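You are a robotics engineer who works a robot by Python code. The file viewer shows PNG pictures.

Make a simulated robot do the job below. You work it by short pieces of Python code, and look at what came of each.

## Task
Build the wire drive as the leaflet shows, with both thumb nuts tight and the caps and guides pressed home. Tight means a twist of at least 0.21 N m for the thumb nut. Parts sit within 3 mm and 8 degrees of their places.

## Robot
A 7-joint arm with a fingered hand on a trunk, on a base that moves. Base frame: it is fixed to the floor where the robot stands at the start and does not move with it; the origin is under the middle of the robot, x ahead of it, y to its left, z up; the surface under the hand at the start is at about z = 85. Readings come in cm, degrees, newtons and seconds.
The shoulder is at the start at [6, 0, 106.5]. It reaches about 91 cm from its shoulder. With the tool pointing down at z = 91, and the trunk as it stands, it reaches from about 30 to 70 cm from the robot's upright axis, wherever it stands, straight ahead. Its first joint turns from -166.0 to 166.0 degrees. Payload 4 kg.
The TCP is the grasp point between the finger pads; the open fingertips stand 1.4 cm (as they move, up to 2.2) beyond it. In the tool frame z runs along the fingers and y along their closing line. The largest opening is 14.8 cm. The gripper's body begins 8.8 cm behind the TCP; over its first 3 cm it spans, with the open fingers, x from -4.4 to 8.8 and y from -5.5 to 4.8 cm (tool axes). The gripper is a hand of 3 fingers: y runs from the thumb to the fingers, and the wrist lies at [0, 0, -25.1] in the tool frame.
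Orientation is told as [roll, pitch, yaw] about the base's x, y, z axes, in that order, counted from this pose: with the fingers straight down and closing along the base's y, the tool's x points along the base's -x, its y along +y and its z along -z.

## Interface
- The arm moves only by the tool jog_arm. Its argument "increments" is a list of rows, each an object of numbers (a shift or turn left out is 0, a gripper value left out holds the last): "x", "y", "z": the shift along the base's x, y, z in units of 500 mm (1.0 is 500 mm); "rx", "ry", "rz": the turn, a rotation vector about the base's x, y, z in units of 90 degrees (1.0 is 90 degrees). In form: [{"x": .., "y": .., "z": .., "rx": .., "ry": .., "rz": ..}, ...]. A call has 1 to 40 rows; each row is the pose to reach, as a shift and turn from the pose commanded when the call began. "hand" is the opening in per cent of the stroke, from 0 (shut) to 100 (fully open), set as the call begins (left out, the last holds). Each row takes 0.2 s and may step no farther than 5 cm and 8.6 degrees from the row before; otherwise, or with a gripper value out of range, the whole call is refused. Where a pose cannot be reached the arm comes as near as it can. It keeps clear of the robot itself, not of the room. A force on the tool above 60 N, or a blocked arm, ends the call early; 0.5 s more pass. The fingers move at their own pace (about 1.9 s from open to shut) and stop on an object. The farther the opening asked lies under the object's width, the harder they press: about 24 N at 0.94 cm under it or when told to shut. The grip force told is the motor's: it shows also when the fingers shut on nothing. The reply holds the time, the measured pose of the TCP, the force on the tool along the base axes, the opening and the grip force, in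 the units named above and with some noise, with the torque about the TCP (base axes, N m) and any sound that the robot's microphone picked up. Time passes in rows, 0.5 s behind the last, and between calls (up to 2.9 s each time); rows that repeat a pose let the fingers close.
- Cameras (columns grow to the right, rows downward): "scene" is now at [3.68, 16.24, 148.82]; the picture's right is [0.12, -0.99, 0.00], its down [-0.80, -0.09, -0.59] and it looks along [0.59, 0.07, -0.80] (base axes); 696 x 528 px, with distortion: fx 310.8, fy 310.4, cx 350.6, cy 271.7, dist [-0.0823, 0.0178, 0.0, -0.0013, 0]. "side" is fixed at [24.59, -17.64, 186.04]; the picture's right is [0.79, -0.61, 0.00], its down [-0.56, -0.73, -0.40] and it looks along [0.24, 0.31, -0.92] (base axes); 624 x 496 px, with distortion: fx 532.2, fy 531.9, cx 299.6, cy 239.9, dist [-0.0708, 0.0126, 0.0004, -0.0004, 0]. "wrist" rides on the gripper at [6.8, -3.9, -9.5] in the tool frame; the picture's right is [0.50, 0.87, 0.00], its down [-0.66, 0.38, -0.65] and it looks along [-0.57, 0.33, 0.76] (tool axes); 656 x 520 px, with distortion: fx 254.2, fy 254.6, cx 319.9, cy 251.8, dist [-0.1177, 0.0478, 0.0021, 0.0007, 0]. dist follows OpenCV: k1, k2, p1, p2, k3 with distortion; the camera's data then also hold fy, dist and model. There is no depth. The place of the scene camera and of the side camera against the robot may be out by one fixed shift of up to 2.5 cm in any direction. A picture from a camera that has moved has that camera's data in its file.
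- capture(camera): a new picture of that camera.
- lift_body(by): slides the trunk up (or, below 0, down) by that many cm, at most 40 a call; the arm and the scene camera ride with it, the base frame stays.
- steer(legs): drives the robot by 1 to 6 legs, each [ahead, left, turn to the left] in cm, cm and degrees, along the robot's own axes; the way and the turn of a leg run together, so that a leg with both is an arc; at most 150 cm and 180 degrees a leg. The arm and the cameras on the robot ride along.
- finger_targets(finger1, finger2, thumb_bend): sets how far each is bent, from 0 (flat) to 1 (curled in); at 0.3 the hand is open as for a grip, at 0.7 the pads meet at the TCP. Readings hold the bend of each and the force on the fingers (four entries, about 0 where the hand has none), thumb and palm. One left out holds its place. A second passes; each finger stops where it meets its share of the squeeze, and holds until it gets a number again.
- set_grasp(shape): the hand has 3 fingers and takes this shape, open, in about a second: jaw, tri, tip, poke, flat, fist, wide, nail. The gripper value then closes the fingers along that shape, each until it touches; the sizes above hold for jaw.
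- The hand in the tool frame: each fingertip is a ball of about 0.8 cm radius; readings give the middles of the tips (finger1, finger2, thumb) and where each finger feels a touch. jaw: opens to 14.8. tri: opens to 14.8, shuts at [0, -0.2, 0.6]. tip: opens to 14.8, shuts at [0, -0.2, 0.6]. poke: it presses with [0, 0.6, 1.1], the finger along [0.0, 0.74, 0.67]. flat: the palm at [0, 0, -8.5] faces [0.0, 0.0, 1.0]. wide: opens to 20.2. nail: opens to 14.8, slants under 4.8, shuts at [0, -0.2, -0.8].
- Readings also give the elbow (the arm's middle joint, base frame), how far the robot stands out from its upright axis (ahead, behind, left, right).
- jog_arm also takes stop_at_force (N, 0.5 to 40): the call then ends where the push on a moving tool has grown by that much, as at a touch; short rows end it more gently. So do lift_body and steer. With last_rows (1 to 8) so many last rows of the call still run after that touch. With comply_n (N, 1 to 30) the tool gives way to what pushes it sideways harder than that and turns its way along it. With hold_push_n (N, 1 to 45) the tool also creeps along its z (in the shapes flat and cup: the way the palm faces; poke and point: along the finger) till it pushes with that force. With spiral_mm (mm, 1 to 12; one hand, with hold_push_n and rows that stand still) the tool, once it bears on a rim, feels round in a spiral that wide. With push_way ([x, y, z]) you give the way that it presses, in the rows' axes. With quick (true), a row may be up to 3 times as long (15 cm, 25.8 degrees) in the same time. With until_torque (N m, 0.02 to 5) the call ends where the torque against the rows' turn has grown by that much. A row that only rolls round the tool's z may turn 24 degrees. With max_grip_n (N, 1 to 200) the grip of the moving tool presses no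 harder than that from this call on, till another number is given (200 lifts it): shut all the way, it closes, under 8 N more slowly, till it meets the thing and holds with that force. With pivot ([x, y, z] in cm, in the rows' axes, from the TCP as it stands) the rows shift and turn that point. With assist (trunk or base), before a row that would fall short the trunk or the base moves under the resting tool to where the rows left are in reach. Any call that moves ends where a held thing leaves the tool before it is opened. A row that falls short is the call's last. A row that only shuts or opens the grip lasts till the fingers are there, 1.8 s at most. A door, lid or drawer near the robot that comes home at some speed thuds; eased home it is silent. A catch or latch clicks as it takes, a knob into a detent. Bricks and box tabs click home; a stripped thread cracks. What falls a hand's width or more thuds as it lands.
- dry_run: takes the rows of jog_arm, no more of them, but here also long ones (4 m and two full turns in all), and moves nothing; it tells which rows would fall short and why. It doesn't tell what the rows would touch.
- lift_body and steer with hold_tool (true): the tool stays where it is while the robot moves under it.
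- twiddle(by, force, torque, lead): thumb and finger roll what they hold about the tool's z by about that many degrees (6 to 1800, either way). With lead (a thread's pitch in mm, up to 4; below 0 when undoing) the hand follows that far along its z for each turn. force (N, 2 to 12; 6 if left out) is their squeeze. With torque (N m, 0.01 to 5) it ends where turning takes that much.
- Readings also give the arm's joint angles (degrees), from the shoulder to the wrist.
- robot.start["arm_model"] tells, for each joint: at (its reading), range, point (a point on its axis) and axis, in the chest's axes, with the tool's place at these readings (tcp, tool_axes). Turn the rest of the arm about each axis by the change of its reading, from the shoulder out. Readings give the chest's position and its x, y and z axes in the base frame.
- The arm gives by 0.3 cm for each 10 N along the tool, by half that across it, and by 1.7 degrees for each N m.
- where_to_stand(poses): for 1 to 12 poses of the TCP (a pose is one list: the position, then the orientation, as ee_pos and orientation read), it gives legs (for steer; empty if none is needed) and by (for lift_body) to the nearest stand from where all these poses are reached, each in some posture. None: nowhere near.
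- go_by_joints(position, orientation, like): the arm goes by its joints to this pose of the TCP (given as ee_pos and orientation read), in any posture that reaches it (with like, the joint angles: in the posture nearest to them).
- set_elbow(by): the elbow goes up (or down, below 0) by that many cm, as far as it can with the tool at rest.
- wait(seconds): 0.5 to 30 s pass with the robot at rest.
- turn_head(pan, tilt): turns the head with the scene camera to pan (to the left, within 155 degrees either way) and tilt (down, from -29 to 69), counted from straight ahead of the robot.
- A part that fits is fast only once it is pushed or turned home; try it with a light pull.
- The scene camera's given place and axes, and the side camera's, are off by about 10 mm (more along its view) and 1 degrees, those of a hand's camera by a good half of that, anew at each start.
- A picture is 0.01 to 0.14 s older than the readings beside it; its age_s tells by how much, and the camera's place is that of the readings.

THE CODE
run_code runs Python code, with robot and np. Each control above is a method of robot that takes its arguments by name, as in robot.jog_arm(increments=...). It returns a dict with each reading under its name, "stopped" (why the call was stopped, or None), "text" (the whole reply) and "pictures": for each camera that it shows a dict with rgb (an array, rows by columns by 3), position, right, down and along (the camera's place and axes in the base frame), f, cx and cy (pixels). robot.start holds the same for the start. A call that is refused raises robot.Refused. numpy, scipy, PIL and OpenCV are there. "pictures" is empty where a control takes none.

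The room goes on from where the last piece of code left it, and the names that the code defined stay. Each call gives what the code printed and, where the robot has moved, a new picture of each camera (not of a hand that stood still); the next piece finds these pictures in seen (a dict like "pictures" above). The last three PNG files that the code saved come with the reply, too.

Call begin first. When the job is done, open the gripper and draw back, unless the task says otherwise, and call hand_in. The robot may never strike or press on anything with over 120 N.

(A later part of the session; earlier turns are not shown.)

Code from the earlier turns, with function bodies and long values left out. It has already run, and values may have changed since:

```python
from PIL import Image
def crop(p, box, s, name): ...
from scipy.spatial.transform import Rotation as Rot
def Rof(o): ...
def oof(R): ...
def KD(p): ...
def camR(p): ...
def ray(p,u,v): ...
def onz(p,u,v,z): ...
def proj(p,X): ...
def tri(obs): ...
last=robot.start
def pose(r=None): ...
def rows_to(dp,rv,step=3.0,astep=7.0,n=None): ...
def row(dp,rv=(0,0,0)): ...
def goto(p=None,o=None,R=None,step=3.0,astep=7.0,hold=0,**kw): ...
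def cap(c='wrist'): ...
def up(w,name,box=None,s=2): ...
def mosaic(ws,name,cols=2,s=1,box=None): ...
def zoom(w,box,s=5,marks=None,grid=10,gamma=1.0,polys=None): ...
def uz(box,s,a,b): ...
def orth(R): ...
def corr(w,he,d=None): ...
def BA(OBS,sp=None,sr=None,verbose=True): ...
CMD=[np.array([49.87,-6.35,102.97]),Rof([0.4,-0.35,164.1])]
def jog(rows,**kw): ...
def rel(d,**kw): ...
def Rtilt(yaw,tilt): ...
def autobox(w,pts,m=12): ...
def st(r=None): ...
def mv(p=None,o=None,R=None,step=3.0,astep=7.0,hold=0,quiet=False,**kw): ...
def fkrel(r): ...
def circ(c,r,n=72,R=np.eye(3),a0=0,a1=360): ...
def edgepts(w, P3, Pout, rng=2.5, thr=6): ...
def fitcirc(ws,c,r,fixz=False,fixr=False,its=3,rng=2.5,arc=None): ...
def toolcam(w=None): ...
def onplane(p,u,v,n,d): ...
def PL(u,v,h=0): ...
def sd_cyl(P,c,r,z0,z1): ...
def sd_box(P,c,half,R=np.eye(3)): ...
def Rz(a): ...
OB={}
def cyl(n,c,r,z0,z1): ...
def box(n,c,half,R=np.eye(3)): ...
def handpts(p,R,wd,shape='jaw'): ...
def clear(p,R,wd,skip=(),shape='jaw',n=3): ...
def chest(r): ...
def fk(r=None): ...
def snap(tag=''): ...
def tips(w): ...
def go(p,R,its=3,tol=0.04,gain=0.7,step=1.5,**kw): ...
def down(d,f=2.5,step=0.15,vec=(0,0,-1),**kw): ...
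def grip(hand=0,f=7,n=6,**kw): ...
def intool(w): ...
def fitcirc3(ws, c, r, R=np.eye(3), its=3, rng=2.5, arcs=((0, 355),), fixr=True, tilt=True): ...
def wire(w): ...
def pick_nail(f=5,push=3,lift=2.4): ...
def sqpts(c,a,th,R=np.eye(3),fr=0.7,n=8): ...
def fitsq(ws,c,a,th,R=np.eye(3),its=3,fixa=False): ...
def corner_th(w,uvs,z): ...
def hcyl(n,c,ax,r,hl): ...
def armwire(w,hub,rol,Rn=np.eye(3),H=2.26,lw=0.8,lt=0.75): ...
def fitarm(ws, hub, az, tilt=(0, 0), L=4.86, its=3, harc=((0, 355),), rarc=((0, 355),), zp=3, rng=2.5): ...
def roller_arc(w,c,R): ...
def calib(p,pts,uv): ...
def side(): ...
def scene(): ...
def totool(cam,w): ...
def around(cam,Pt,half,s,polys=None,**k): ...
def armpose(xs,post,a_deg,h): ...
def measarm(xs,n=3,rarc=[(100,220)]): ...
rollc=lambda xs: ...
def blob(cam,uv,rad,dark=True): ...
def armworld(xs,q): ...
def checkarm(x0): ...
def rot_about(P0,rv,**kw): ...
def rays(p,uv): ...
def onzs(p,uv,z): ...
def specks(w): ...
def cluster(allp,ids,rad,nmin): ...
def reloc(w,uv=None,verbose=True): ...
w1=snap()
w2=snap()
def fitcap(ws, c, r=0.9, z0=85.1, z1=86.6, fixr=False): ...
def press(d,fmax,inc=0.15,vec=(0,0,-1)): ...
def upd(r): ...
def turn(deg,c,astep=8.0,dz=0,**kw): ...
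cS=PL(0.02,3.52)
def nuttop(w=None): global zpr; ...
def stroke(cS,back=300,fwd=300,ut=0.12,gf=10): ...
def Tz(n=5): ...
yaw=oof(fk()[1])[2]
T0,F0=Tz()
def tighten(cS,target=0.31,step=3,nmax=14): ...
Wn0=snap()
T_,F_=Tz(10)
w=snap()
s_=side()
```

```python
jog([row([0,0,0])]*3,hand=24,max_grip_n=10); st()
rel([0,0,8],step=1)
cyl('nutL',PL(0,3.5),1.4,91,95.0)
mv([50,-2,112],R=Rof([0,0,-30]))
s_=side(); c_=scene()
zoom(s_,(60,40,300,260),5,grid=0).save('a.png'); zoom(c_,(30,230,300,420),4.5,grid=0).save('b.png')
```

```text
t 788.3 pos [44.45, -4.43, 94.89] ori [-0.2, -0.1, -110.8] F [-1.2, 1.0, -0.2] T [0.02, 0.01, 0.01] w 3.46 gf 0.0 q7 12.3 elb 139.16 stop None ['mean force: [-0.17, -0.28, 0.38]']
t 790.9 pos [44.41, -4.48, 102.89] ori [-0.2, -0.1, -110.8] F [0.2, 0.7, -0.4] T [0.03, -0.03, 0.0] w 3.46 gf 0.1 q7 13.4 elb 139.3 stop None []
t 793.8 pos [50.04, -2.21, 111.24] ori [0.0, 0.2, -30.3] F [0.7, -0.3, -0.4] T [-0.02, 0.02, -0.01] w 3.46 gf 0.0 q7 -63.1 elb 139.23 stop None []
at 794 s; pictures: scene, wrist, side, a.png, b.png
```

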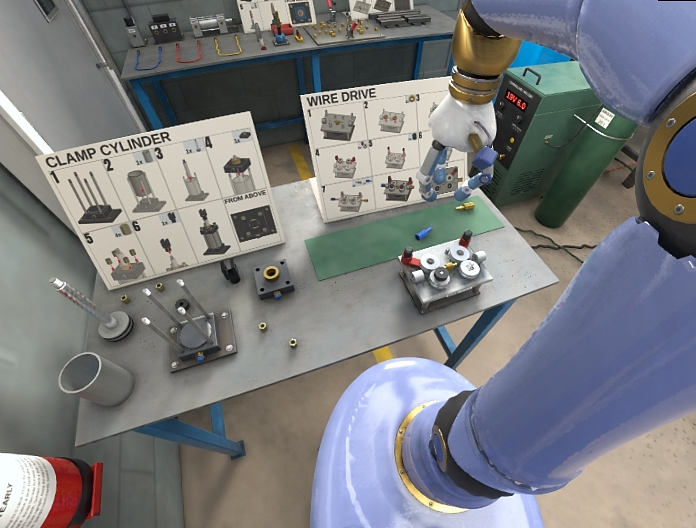

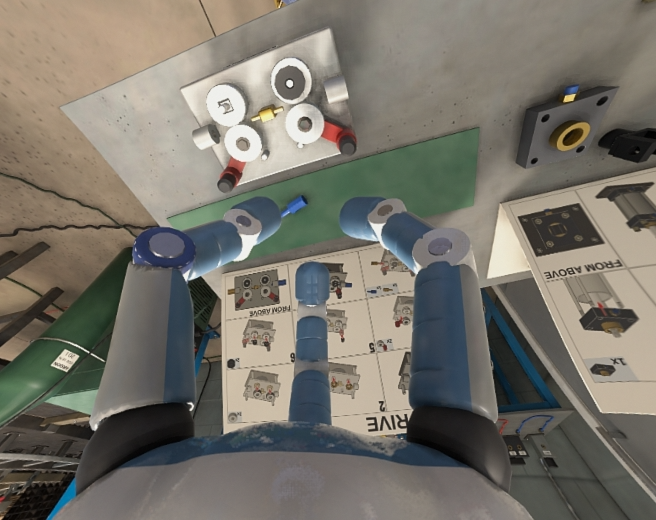

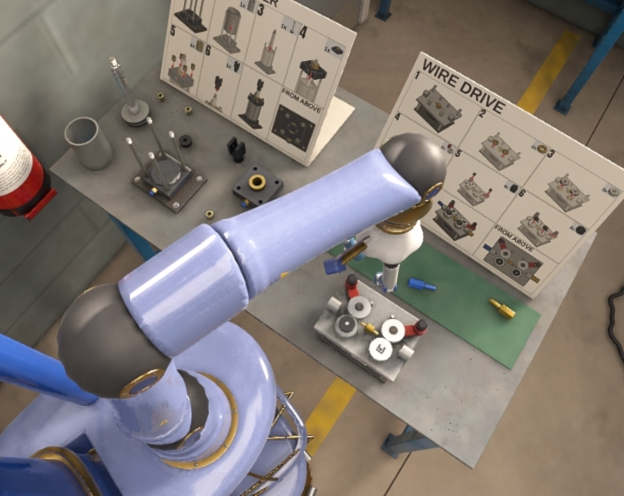

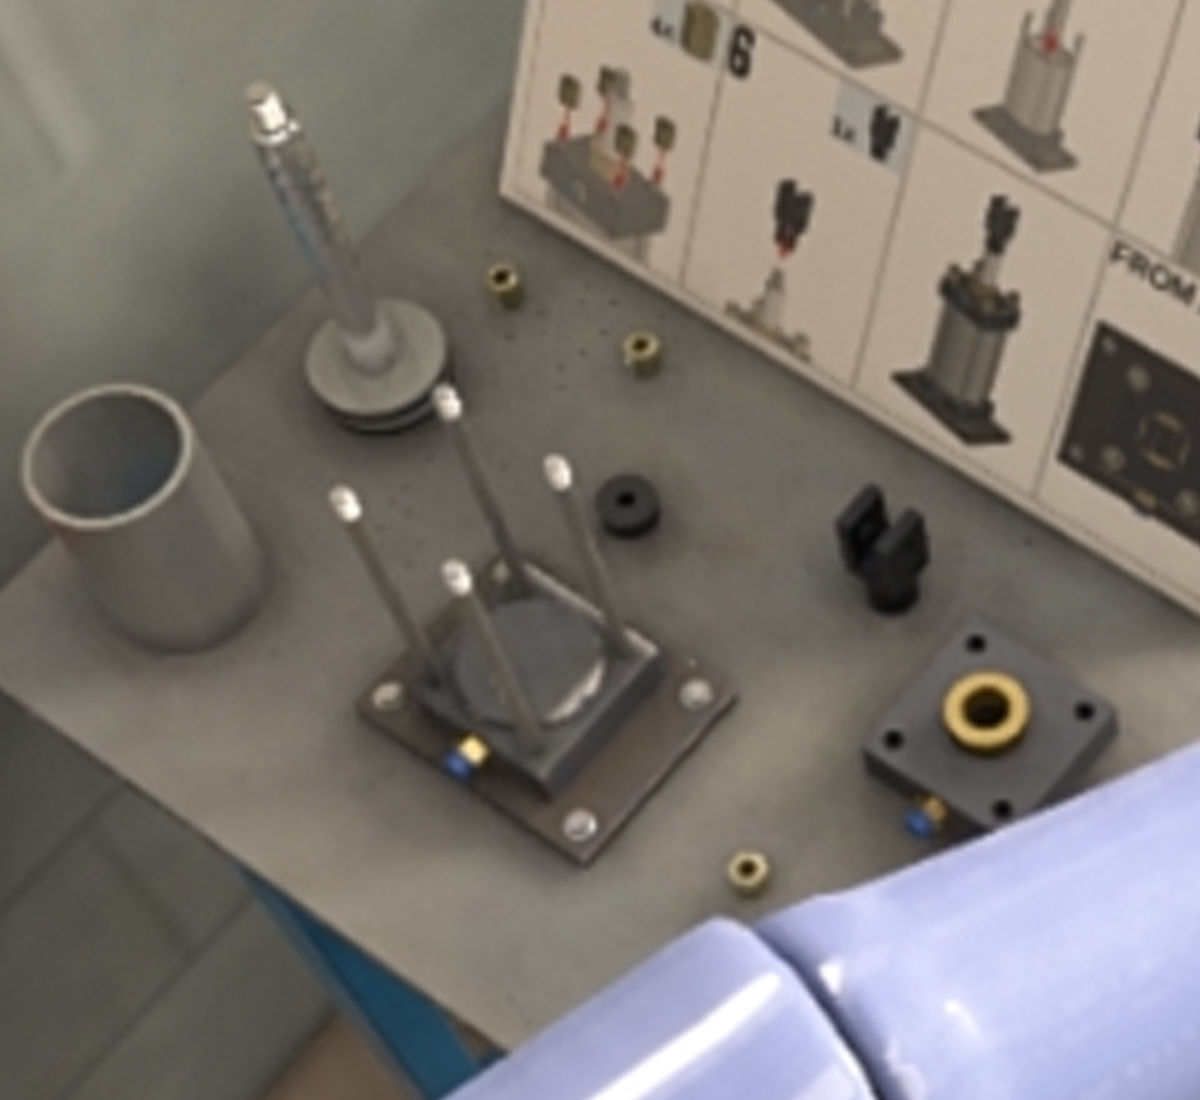

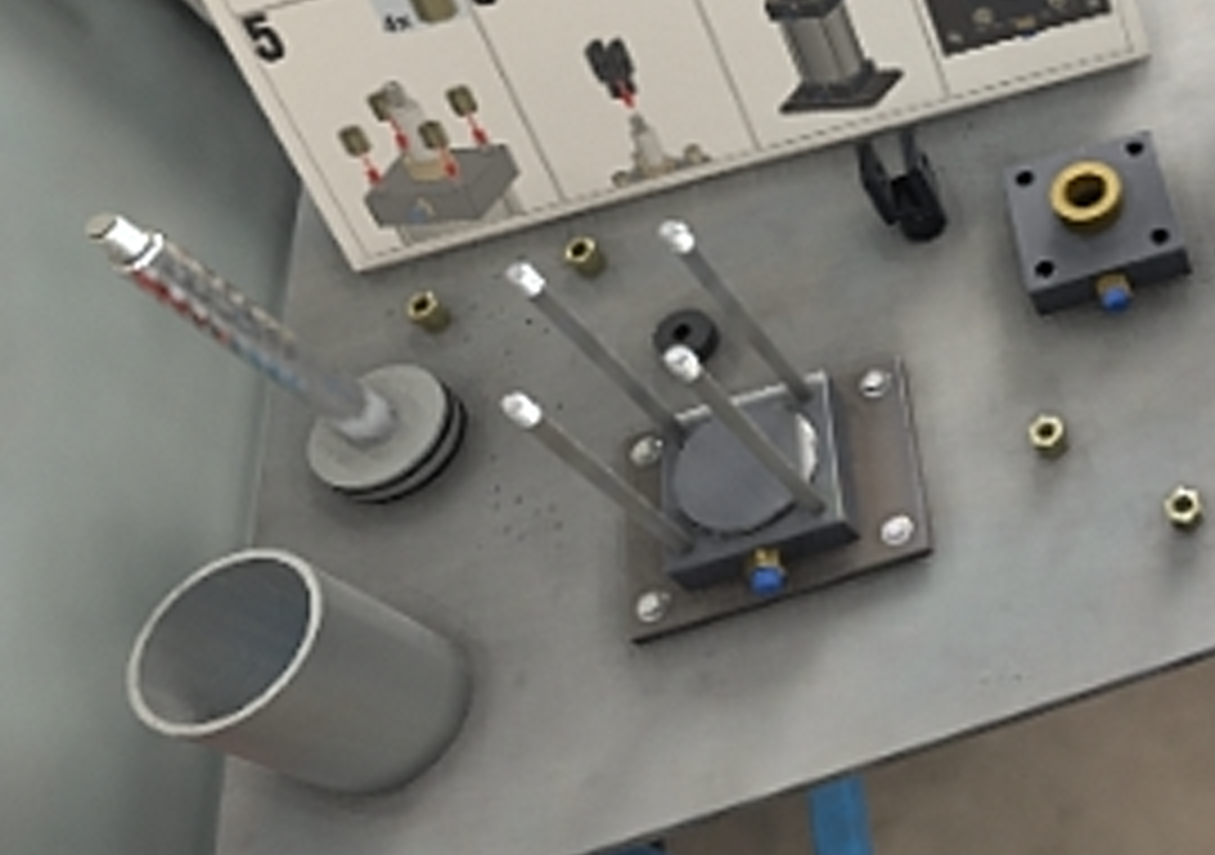

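```python
CMD[0],CMD[1]=fk()
pp=dict(nut2=((626,498),(682,331)),rodBL=((443,392),(517,271)),rodBR=((553,464),(671,230)),rodFL=((340,495),(514,404)),rodFR=((453,569),(676,355)),piston=((260,94),(100,226)),n1=((640,345),(580,248)),n2=((501,276),(423,305)),lfBL=((500,195),(357,270)),bBR=((739,697),(897,356)),bFR=((586,864),(932,549)),bFL=((354,708),(631,638)),clev=((890,590),(922,220)),tube=((108,456),(225,642)),blk=((986,710),(1085,191)))
Y={}
for k,(a,b) in pp.items():
    Y[k],er=tri([(s_,*uz((60,40),5,*a)),(c_,*uz((30,230),4.5,*b))]); print(k,Y[k],er)
print(tri([(s_,308,166),(c_,285,243)]), tri([(s_,355,33),(c_,249,112)]))
```

```text
nut2 [44.89 49.99 86.36] [0.079, 0.079]
rodBL [ 38.77  47.72 101.68] [0.107, 0.107]
rodBR [ 40.29  42.26 101.73] [0.077, 0.077]
rodFL [ 33.37  46.21 101.52] [0.073, 0.073]
rodFR [ 34.99  40.71 101.66] [0.092, 0.092]
piston [ 40.06  62.94 103.89] [0.208, 0.208]
n1 [49.79 56.39 86.61] [0.109, 0.109]
n2 [46.96 63.82 86.36] [0.079, 0.079]
lfBL [49.56 68.58 85.75] [0.193, 0.193]
bBR [43.5  39.39 85.35] [0.262, 0.262]
bFR [33.99 36.61 85.04] [0.008, 0.008]
bFL [30.18 49.02 85.37] [0.138, 0.138]
clev [51.57 39.65 85.22] [0.083, 0.083]
tube [27.62 59.93 93.97] [0.175, 0.175]
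blk [50.29 30.34 88.98] [0.073, 0.073]
(array([62.58, 28.97, 84.2 ]), [0.012, 0.012]) (array([ 76.12,  33.01, 111.36]), [0.074, 0.074])
at 794 s; pictures: none, as the robot has not moved
```

```python
for k in ('rodBL','rodBR','rodFL','rodFR'): cyl(k,Y[k],0.35,85,101.9)
cyl('piston',Y['piston'],0.9,85,104.2); cyl('pistonb',Y['piston'],3.0,85,88); cyl('n1',Y['n1'],.8,85,86.7); cyl('clev',Y['clev'],1.8,85,91); cyl('tube',Y['tube'],3.4,85,94.5)
cb=(Y['bBR']+Y['bFL'])/2; box('cbase',[cb[0],cb[1],85.4],[5,6.5,.4],Rz(16.5)); box('cblock',[cb[0],cb[1],86.5],[3.8,3.8,1.6],Rz(16.5))
Rg=Rof([0,0,-128])
print([clear([44.9,50,z],Rg,3.9,n=2) for z in (86.85,90,94,98,102)])
p0=CMD[0]; print(robot.dry_run(increments=[row(np.array([44.9,50,z])-p0,Rot.from_matrix(Rg@CMD[1].T).as_rotvec(degrees=True)) for z in (112,100,86.8)])['text'])
mv([47,28,113],R=Rof([0,0,-90]),hand=27)
mv([44.9,50,112],R=Rg); print(last['joint angles'],last['elbow'])
w1=snap()
mv([45.9,50.5,105],R=Rg,step=1.5); w2=snap(); print(last['joint angles'],last['elbow'])
Image.fromarray(np.vstack([np.array(zoom(q,(130,40,500,270),3,marks=proj(q,[Y[k] for k in ('nut2','rodBL','rodBR','n1')]),grid=0)) for q in (w1,w2)])).save('a.png')
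```

```text
[[(0.89, 'rodBL'), (1.8, 'cbase')], [(1.09, 'rodBL'), (3.16, 'rodBR')], [(3.04, 'rodBL'), (3.16, 'rodBR')], [(3.16, 'rodBR'), (4.33, 'rodBL')], [(4.15, 'rodBR'), (4.36, 'rodBL')]]
would fall short: row 1 (row 1: joint 6 at its end (1 is at the shoulder); short by 0.5 cm and 1.0 degrees; another posture of the arm reaches the last pose; with assist the robot looks for a place from which the rows are in reach)
fingertips at the last pose, as now bent (base frame): [[47.2, 51.0, 86.2], [44.5, 47.6, 86.2], [42.8, 51.7, 86.2]]
t 796.6 pos [47.01, 28.07, 113.08] ori [0.2, 0.1, -90.3] F [-0.4, -0.3, -0.1] T [0.01, 0.01, 0.01] w 4.13 gf 0.1 q7 43.1 elb 137.84 stop None []
t 798.7 pos [45.05, 49.73, 111.87] ori [0.3, 0.0, -127.5] F [-0.6, -0.8, -0.6] T [0.04, 0.03, 0.01] w 4.13 gf 0.1 q7 96.7 elb 122.1 stop None ['out of reach, approached as far as the arm can: row 8 (row 8: the arm is stretched; short by 0.5 cm and 1.0 degrees)']
Traceback (most recent call last):
  File "code89", line 9, in <module>
    mv([44.9,50,112],R=Rg); print(last['joint angles'],last['elbow'])
    ~~^^^^^^^^^^^^^^^^^^^^
  File "code21", line 19, in mv
    CMD[0],CMD[1]=pose(r); st(); raise RuntimeError('out of reach')
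                                 ^^^^^^^^^^^^^^^^^^^^^^^^^^^^^^^^^^
RuntimeError: out of reach
at 799 s; pictures: scene, wrist, side
```

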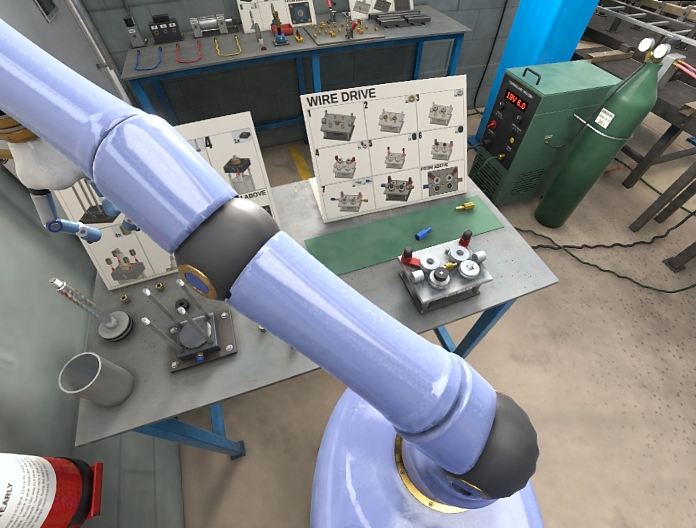

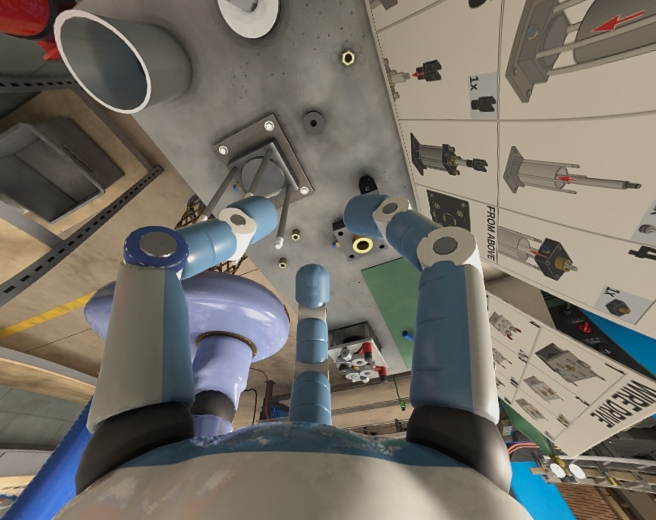

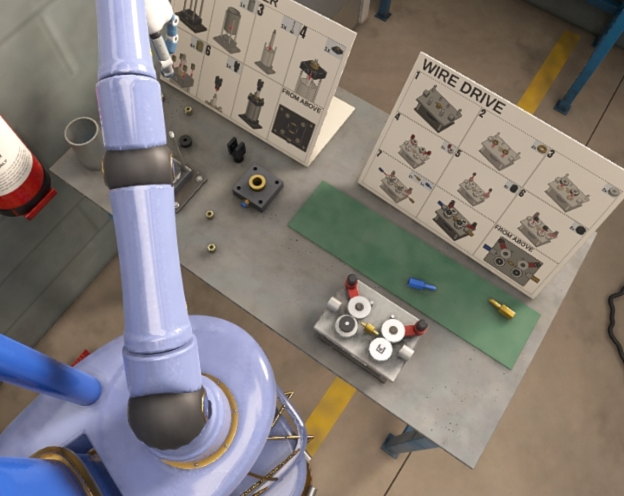

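```python
import inspect
print(CMD)
print(fk())
print(list(OB.keys()) if isinstance(OB,dict) else OB)
```

```text
[array([ 45.05,  49.73, 111.87]), array([[ 0.61,  0.79,  0.  ],
       [ 0.79, -0.61, -0.  ],
       [ 0.  ,  0.01, -1.  ]])]
(array([ 44.98,  49.63, 111.92]), array([[ 0.61,  0.79,  0.  ],
       [ 0.79, -0.61, -0.  ],
       [-0.  ,  0.  , -1.  ]]))
['plate', 'shL', 'postL', 'pinL', 'bossL', 'shR', 'postR', 'pinR', 'bossR', 'mid', 'tube', 'ring1', 'ring2', 'roll1', 'roll2', 'hub1', 'hub2', 'bolt1', 'bolt2', 'nut1', 'cap1', 'cap2', 'blue', 'brass', 'leaflet', 'nutL', 'rodBL', 'rodBR', 'rodFL', 'rodFR', 'piston', 'pistonb', 'n1', 'clev', 'cbase', 'cblock']
at 799 s; pictures: none, as the robot has not moved
```

```python
R=Rof([0,0,-128])
for z in (106,100,95,90,86.85): print(z,clear([44.9,50,z],R,4.1))
mv([44.9,50,106],R=R,step=1.5,hold=1)
w=snap()
I=zoom(w,(0,0,656,520),1.5,marks=[proj(w,np.array([44.9,50,86.6]))]+[proj(w,np.array([*p,101.7])) for p in [(38.8,47.7),(40.3,42.3),(33.4,46.2),(35,40.7)]],grid=50); I.save('/tmp/a.png')
print(last['elbow'],last['joint angles'])
```

```text
106 [(5.51, 'rodBL'), (6.15, 'rodBR'), (8.93, 'piston')]
100 [(3.56, 'rodBR'), (4.34, 'rodBL'), (6.92, 'piston')]
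95 [(3.14, 'rodBR'), (3.75, 'rodBL'), (4.67, 'piston')]
90 [(1.09, 'rodBL'), (3.14, 'rodBR'), (3.7, 'cblock')]
86.85 [(0.89, 'rodBL'), (1.76, 'cbase'), (2.73, 'cblock')]
t 800.0 pos [44.85, 49.84, 106.12] ori [-0.2, -0.3, -128.1] F [-0.5, 0.2, -0.6] T [0.01, 0.0, 0.01] w 4.14 gf 0.1 q7 99.4 elb 126.77 stop None []
[29.04, 21.88, 126.77] [-54.0, 45.2, 10.6, 43.9, -7.3, 91.6, 99.4]
at 801 s; pictures: scene, wrist, side, a.png
```

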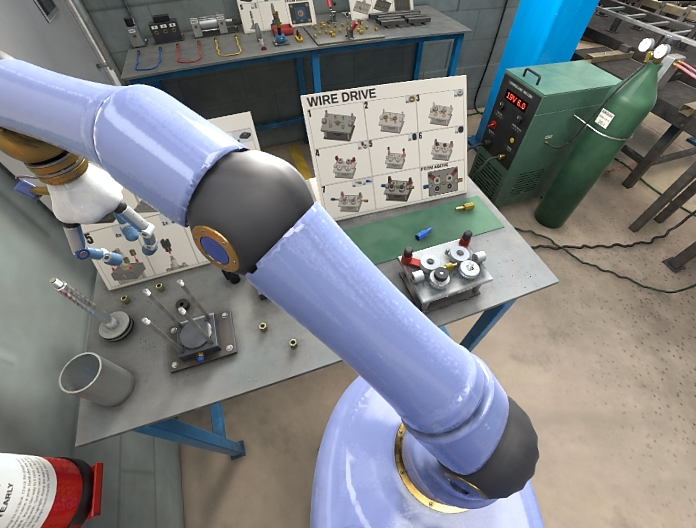

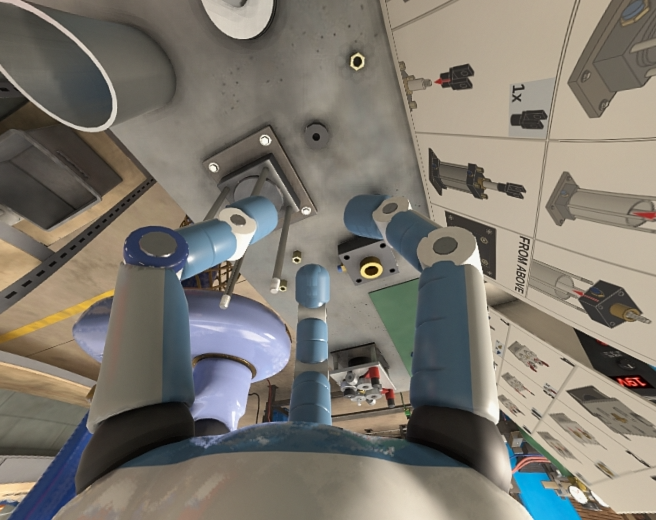

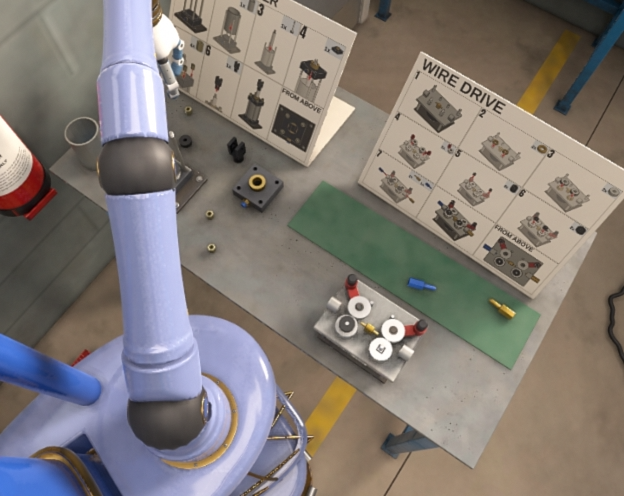

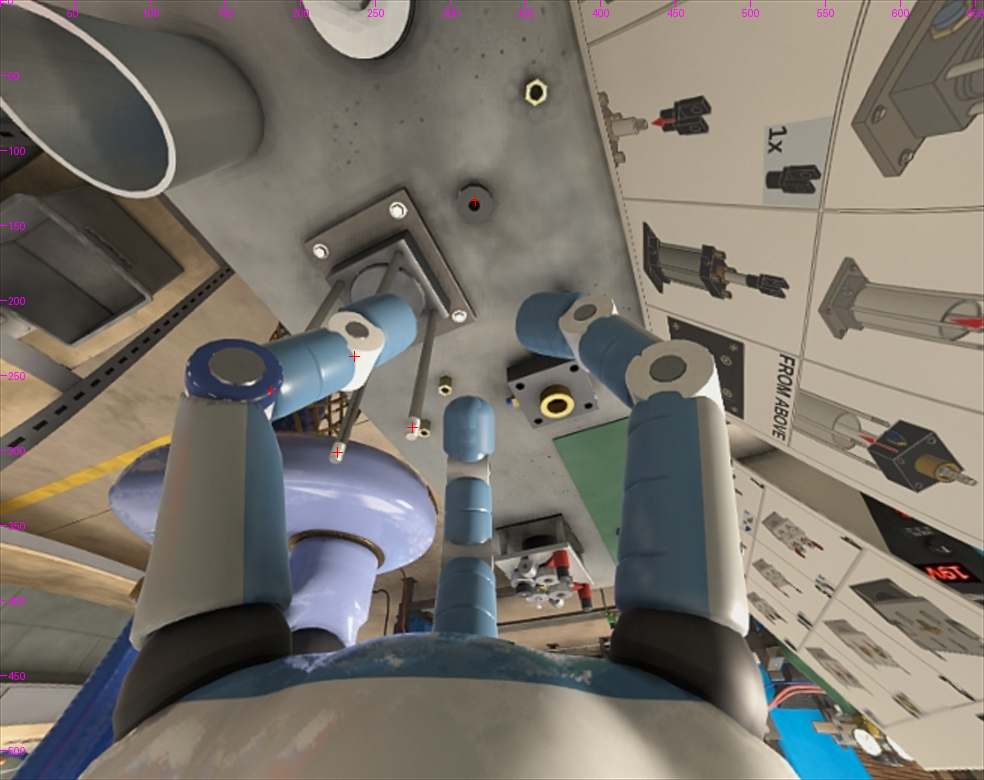

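```python
w1=w
def nutzoom(w,c,s=10,h=22):
    return around(w,np.array(c),h,s,polys=[proj(w,circ(np.array(c),1.375)),proj(w,circ(np.array(c),.42))],gamma=0.6)
go([44.9,50,103],R,its=1)
w2=snap()
down(5,f=3,step=0.5)
w3=snap(); print(last['elbow'])
rods=[(38.8,47.7),(40.3,42.3),(33.4,46.2),(35,40.7)]
I=zoom(w3,(0,0,656,520),1.5,polys=[proj(w3,np.array([[*p,z] for z in np.linspace(88,101.7,10)])) for p in rods],grid=50); I.save('/tmp/a.png')
mosaic([nutzoom(x,[44.9,50,86.6]) for x in (w1,w2,w3)],3).save('/tmp/b.png')
```

```text
go: 1 at [ 44.86  49.96 103.01] err [-0.04 -0.04  0.01] ori [   0.24   -0.06 -128.08] F [-0.13, 0.09, 0.19] w 4.14 q7 99.9 None
down: None | at [44.79 49.84 97.94] ori [   0.22   -0.03 -128.07] F [0.13, -0.19, -0.08] T [0.0, 0.01, 0.02] ff [0.1, 0.0, 0.1, 0.0, 0.0, 0.0] w 4.14
t 806.2 pos [44.9, 49.89, 97.89] ori [0.3, -0.1, -128.0] F [0.1, 0.6, -0.3] T [-0.03, 0.02, 0.0] w 4.14 gf 0.1 q7 100.3 elb 126.87 stop None []
[29.13, 21.59, 126.87]
Traceback (most recent call last):
  File "code93", line 10, in <module>
    mosaic([nutzoom(x,[44.9,50,86.6]) for x in (w1,w2,w3)],3).save('/tmp/b.png')
    ~~~~~~^^^^^^^^^^^^^^^^^^^^^^^^^^^^^^^^^^^^^^^^^^^^^^^^^^^
  File "code11", line 16, in mosaic
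    ims=[cv2.resize(i,None,fx=s,fy=s,interpolation=cv2.INTER_CUBIC) for i in ims]
         ~~~~~~~~~~^^^^^^^^^^^^^^^^^^^^^^^^^^^^^^^^^^^^^^^^^^^^^^^^
cv2.error: OpenCV(4.12.0) :-1: error: (-5:Bad argument) in function 'resize'
> Overload resolution failed:
>  - src is not a numpy array, neither a scalar
>  - Expected Ptr<cv::UMat> for argument 'src'
at 807 s; pictures: scene, wrist, side, a.png
```

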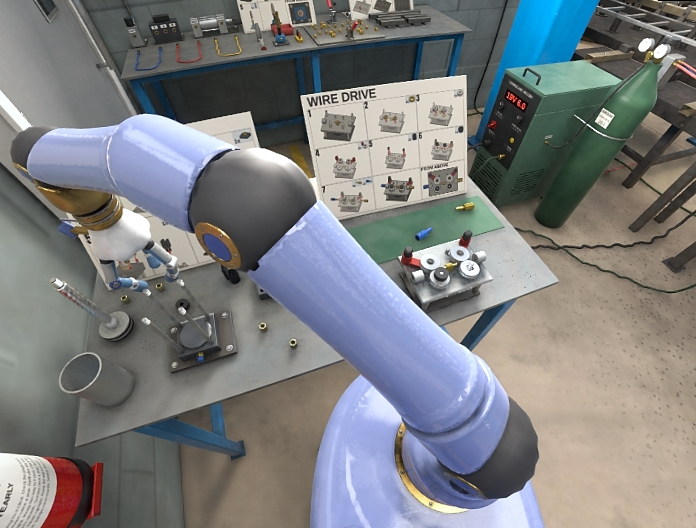

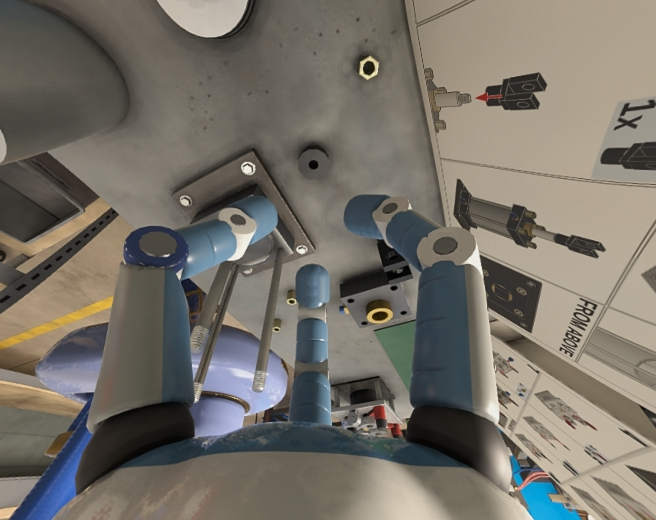

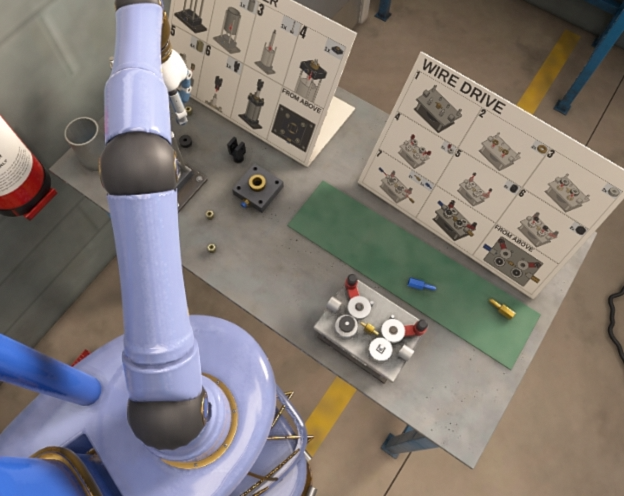

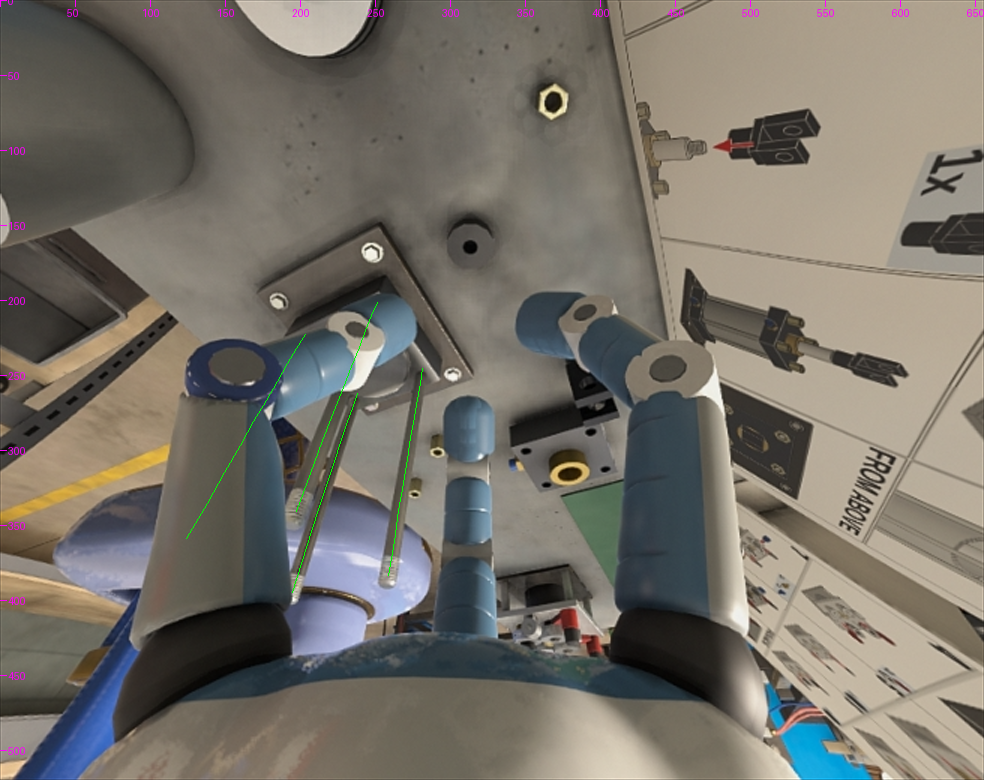

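```python
def hcat(ims,path):
    W=sum(i.size[0] for i in ims); H=max(i.size[1] for i in ims); M=Image.new('RGB',(W,H)); x=0
    for i in ims: M.paste(i,(x,0)); x+=i.size[0]
    M.save(path)
zpr=5
x,e,n_=fitcirc3([w1,w2,w3],np.array([44.85,49.9,86.6]),[0.42],tilt=False,rng=2.5); print(x,e)
N2=x[:3]
hcat([nutzoom(q,N2) for q in (w1,w2,w3)],'/tmp/b.png')
zoom(w3,(170,300,290,410),7,polys=[proj(w3,np.array([[*p,z] for z in np.linspace(88,101.7,10)])) for p in rods]).save('/tmp/c.png')
```

```text
[44.69 49.58 86.28 -0.    0.  ] 0.10959740281289419
at 807 s; pictures: b.png, c.png
```

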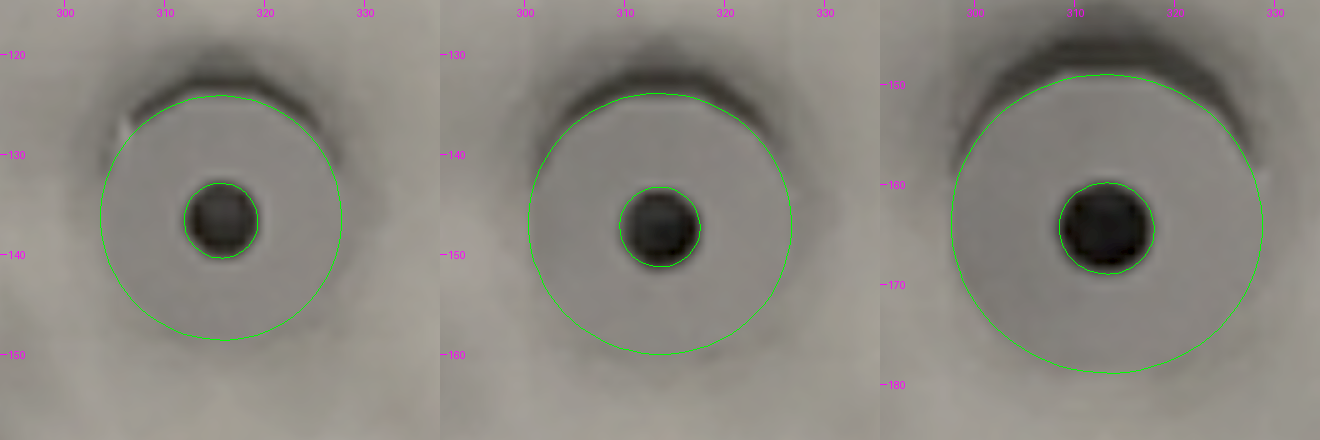

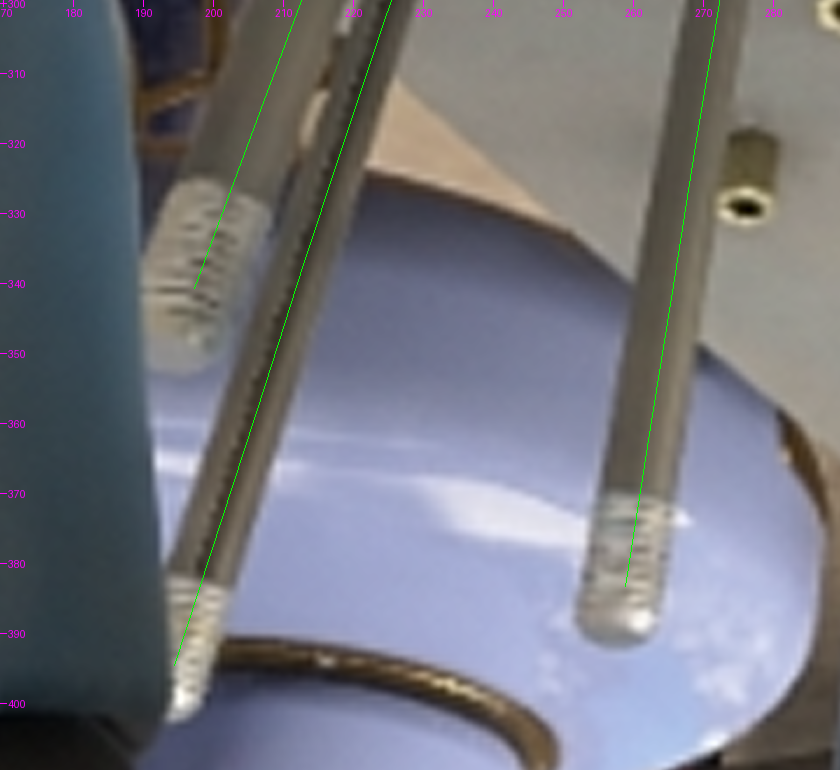

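```python
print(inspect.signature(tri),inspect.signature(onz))
hcat([zoom(q,(170,200,300,410),3.4) for q in (w1,w2,w3)],'/tmp/b.png')
for z in (101.7,102,102.3): print(z,onz(w3,(195,345),z),onz(w3,(258,387),z))
for yaw in (-138,-133,-128,-123,-118):
    print(yaw,[clear([44.75,49.65,z],Rof([0,0,yaw]),4.1,n=1) for z in (95,92,90,88,86.85)])
```

```text
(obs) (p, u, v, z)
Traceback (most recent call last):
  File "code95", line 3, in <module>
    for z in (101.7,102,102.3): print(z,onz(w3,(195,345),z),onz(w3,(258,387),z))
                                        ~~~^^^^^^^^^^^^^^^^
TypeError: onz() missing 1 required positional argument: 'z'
at 807 s; pictures: b.png
```

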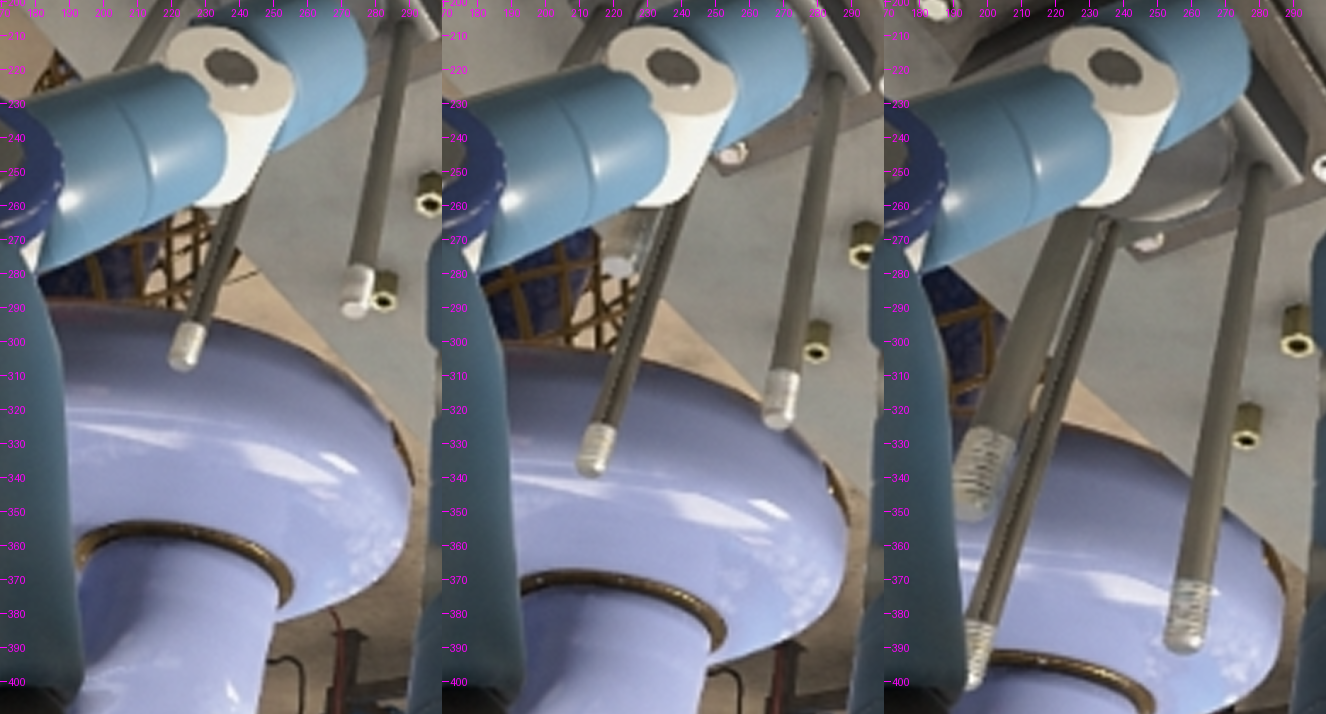

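```python
print(tri([(w1,273.5,290),(w2,269,322.5),(w3,258,388)]))
print(tri([(w2,222,277.5),(w3,195,348)]))
for yaw in (-138,-133,-128,-123,-118):
    print(yaw,[clear([44.75,49.65,z],Rof([0,0,yaw]),4.1,n=1) for z in (95,92,90,88,86.85)])
```

```text
(array([ 40.1 ,  41.78, 101.78]), [0.039, 0.051, 0.012])
(array([ 38.47,  47.21, 101.81]), [0.01, 0.01])
-138 [[(2.2, 'rodBR')], [(1.64, 'rodBL')], [(0.84, 'rodBL')], [(0.63, 'rodBL')], [(0.63, 'rodBL')]]
-133 [[(2.48, 'rodBR')], [(1.64, 'rodBL')], [(0.84, 'rodBL')], [(0.63, 'rodBL')], [(0.63, 'rodBL')]]
-128 [[(2.83, 'rodBR')], [(1.64, 'rodBL')], [(0.84, 'rodBL')], [(0.63, 'rodBL')], [(0.63, 'rodBL')]]
-123 [[(3.21, 'rodBR')], [(1.64, 'rodBL')], [(0.84, 'rodBL')], [(0.63, 'rodBL')], [(0.63, 'rodBL')]]
-118 [[(2.96, 'rodBL')], [(1.64, 'rodBL')], [(0.84, 'rodBL')], [(0.63, 'rodBL')], [(0.63, 'rodBL')]]
at 807 s; pictures: none, as the robot has not moved
```

```python
N2=np.array([44.76,49.68,86.6])
go([44.8,49.72,96],R,its=2)
r=down(4,f=2,step=0.3)
if not r['stopped']:
    go([44.8,49.72,91.8],R,its=1,step=0.3)
w4=snap(); zpr=30
x,e,n_=fitcirc3([w4],N2,[0.42],tilt=False,rng=2.5); print(x,e)
zpr=1
x,e,n_=fitcirc3([w1,w2,w3,w4],N2,[0.42],tilt=False,rng=2.5); print(x,e)
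hcat([nutzoom(w4,x[:3],h=30)],'/tmp/b.png'); print(last['elbow'])
```

```text
go: 2 at [44.81 49.68 96.  ] err [ 0.01 -0.04  0.  ] ori [  -0.4     0.09 -128.03] F [0.1, -0.32, 0.26] w 4.14 q7 100.0 None
down: None | at [44.78 49.8  92.09] ori [  -0.48    0.09 -128.02] F [0.08, -0.05, 0.02] T [0.01, -0.02, -0.01] ff [0.1, 0.1, 0.0, 0.0, 0.1, 0.1] w 4.14
t 813.7 pos [44.79, 49.78, 92.24] ori [-0.4, 0.0, -128.1] F [-0.7, -0.1, -0.2] T [0.0, -0.02, -0.03] w 4.14 gf 0.1 q7 100.2 elb 125.88 stop None []
go: 1 at [44.7  49.66 91.75] err [-0.1  -0.06 -0.05] ori [   0.29   -0.12 -128.06] F [-0.35, 0.07, 0.1] w 4.14 q7 100.7 None
[44.75 49.63 86.6   0.   -0.  ] 0.09821071934938704
[44.74 49.72 86.74  0.   -0.  ] 0.19785964425040908
[30.06, 22.28, 125.86]
at 817 s; pictures: scene, wrist, side, b.png
```

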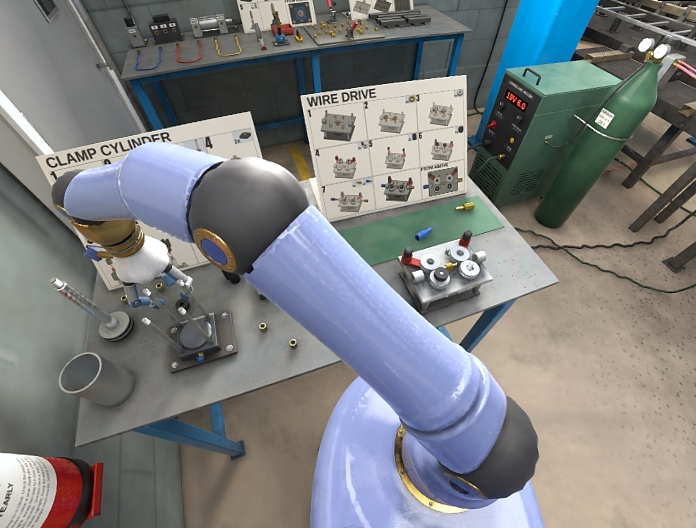

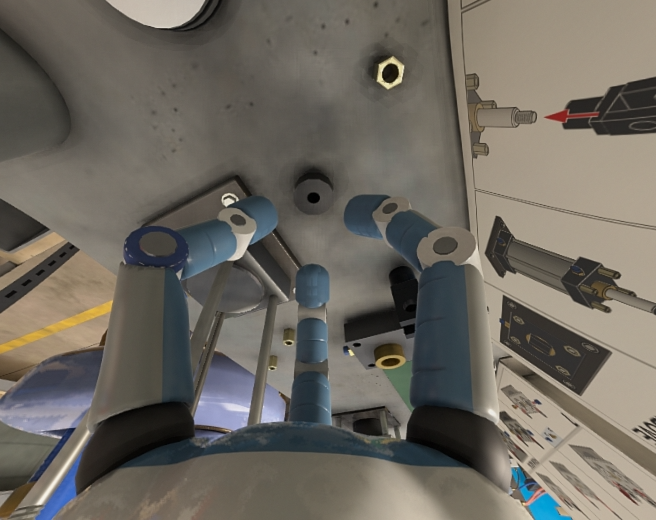

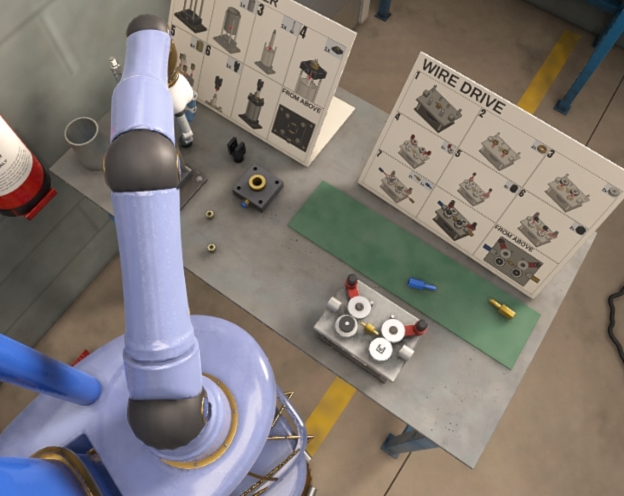

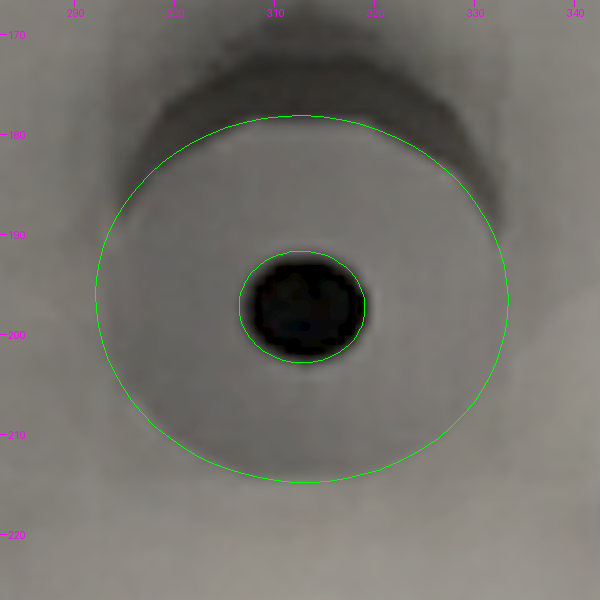

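```python
r=down(2.5,f=2,step=0.2)
if not r['stopped']:
    r=down(1.9,f=2,step=0.15)
if not r['stopped']:
    go([44.77,49.66,86.87],R,its=2,gain=0.5,step=0.15)
w5=snap(); zpr=30
x,e,n_=fitcirc3([w5],N2,[0.42],tilt=False,rng=2.5); print(x,e)
hcat([nutzoom(w5,x[:3],h=60,s=6)],'/tmp/b.png'); print(last['elbow'])
```

```text
down: None | at [44.74 49.72 89.3 ] ori [   0.26   -0.13 -128.05] F [-0.2, 0.21, -0.21] T [0.0, -0.03, 0.0] ff [0.1, 0.1, 0.0, 0.1, 0.1, 0.0] w 4.14
t 819.8 pos [44.8, 49.83, 89.32] ori [0.3, 0.0, -128.1] F [-0.5, -0.3, -0.5] T [-0.02, -0.01, 0.0] w 4.14 gf 0.0 q7 100.8 elb 125.04 stop None []
down: None | at [44.7  49.61 87.49] ori [   0.24   -0.03 -128.05] F [-0.11, 0.21, 0.1] T [0.02, 0.01, -0.02] ff [0.0, 0.1, 0.0, 0.1, 0.0, 0.0] w 4.14
t 823.2 pos [44.68, 49.65, 87.51] ori [0.3, -0.1, -128.1] F [-0.6, 0.0, 0.1] T [0.02, 0.0, -0.04] w 4.14 gf 0.0 q7 100.9 elb 124.62 stop None []
go: 2 at [44.7  49.59 86.89] err [-0.07 -0.07  0.02] ori [  -0.47    0.09 -128.08] F [0.16, -0.03, 0.02] w 4.14 q7 100.5 None
[44.72 49.62 86.61 -0.    0.  ] 0.10715958860067981
[30.09, 22.9, 124.44]
at 828 s; pictures: scene, wrist, side, b.png
```

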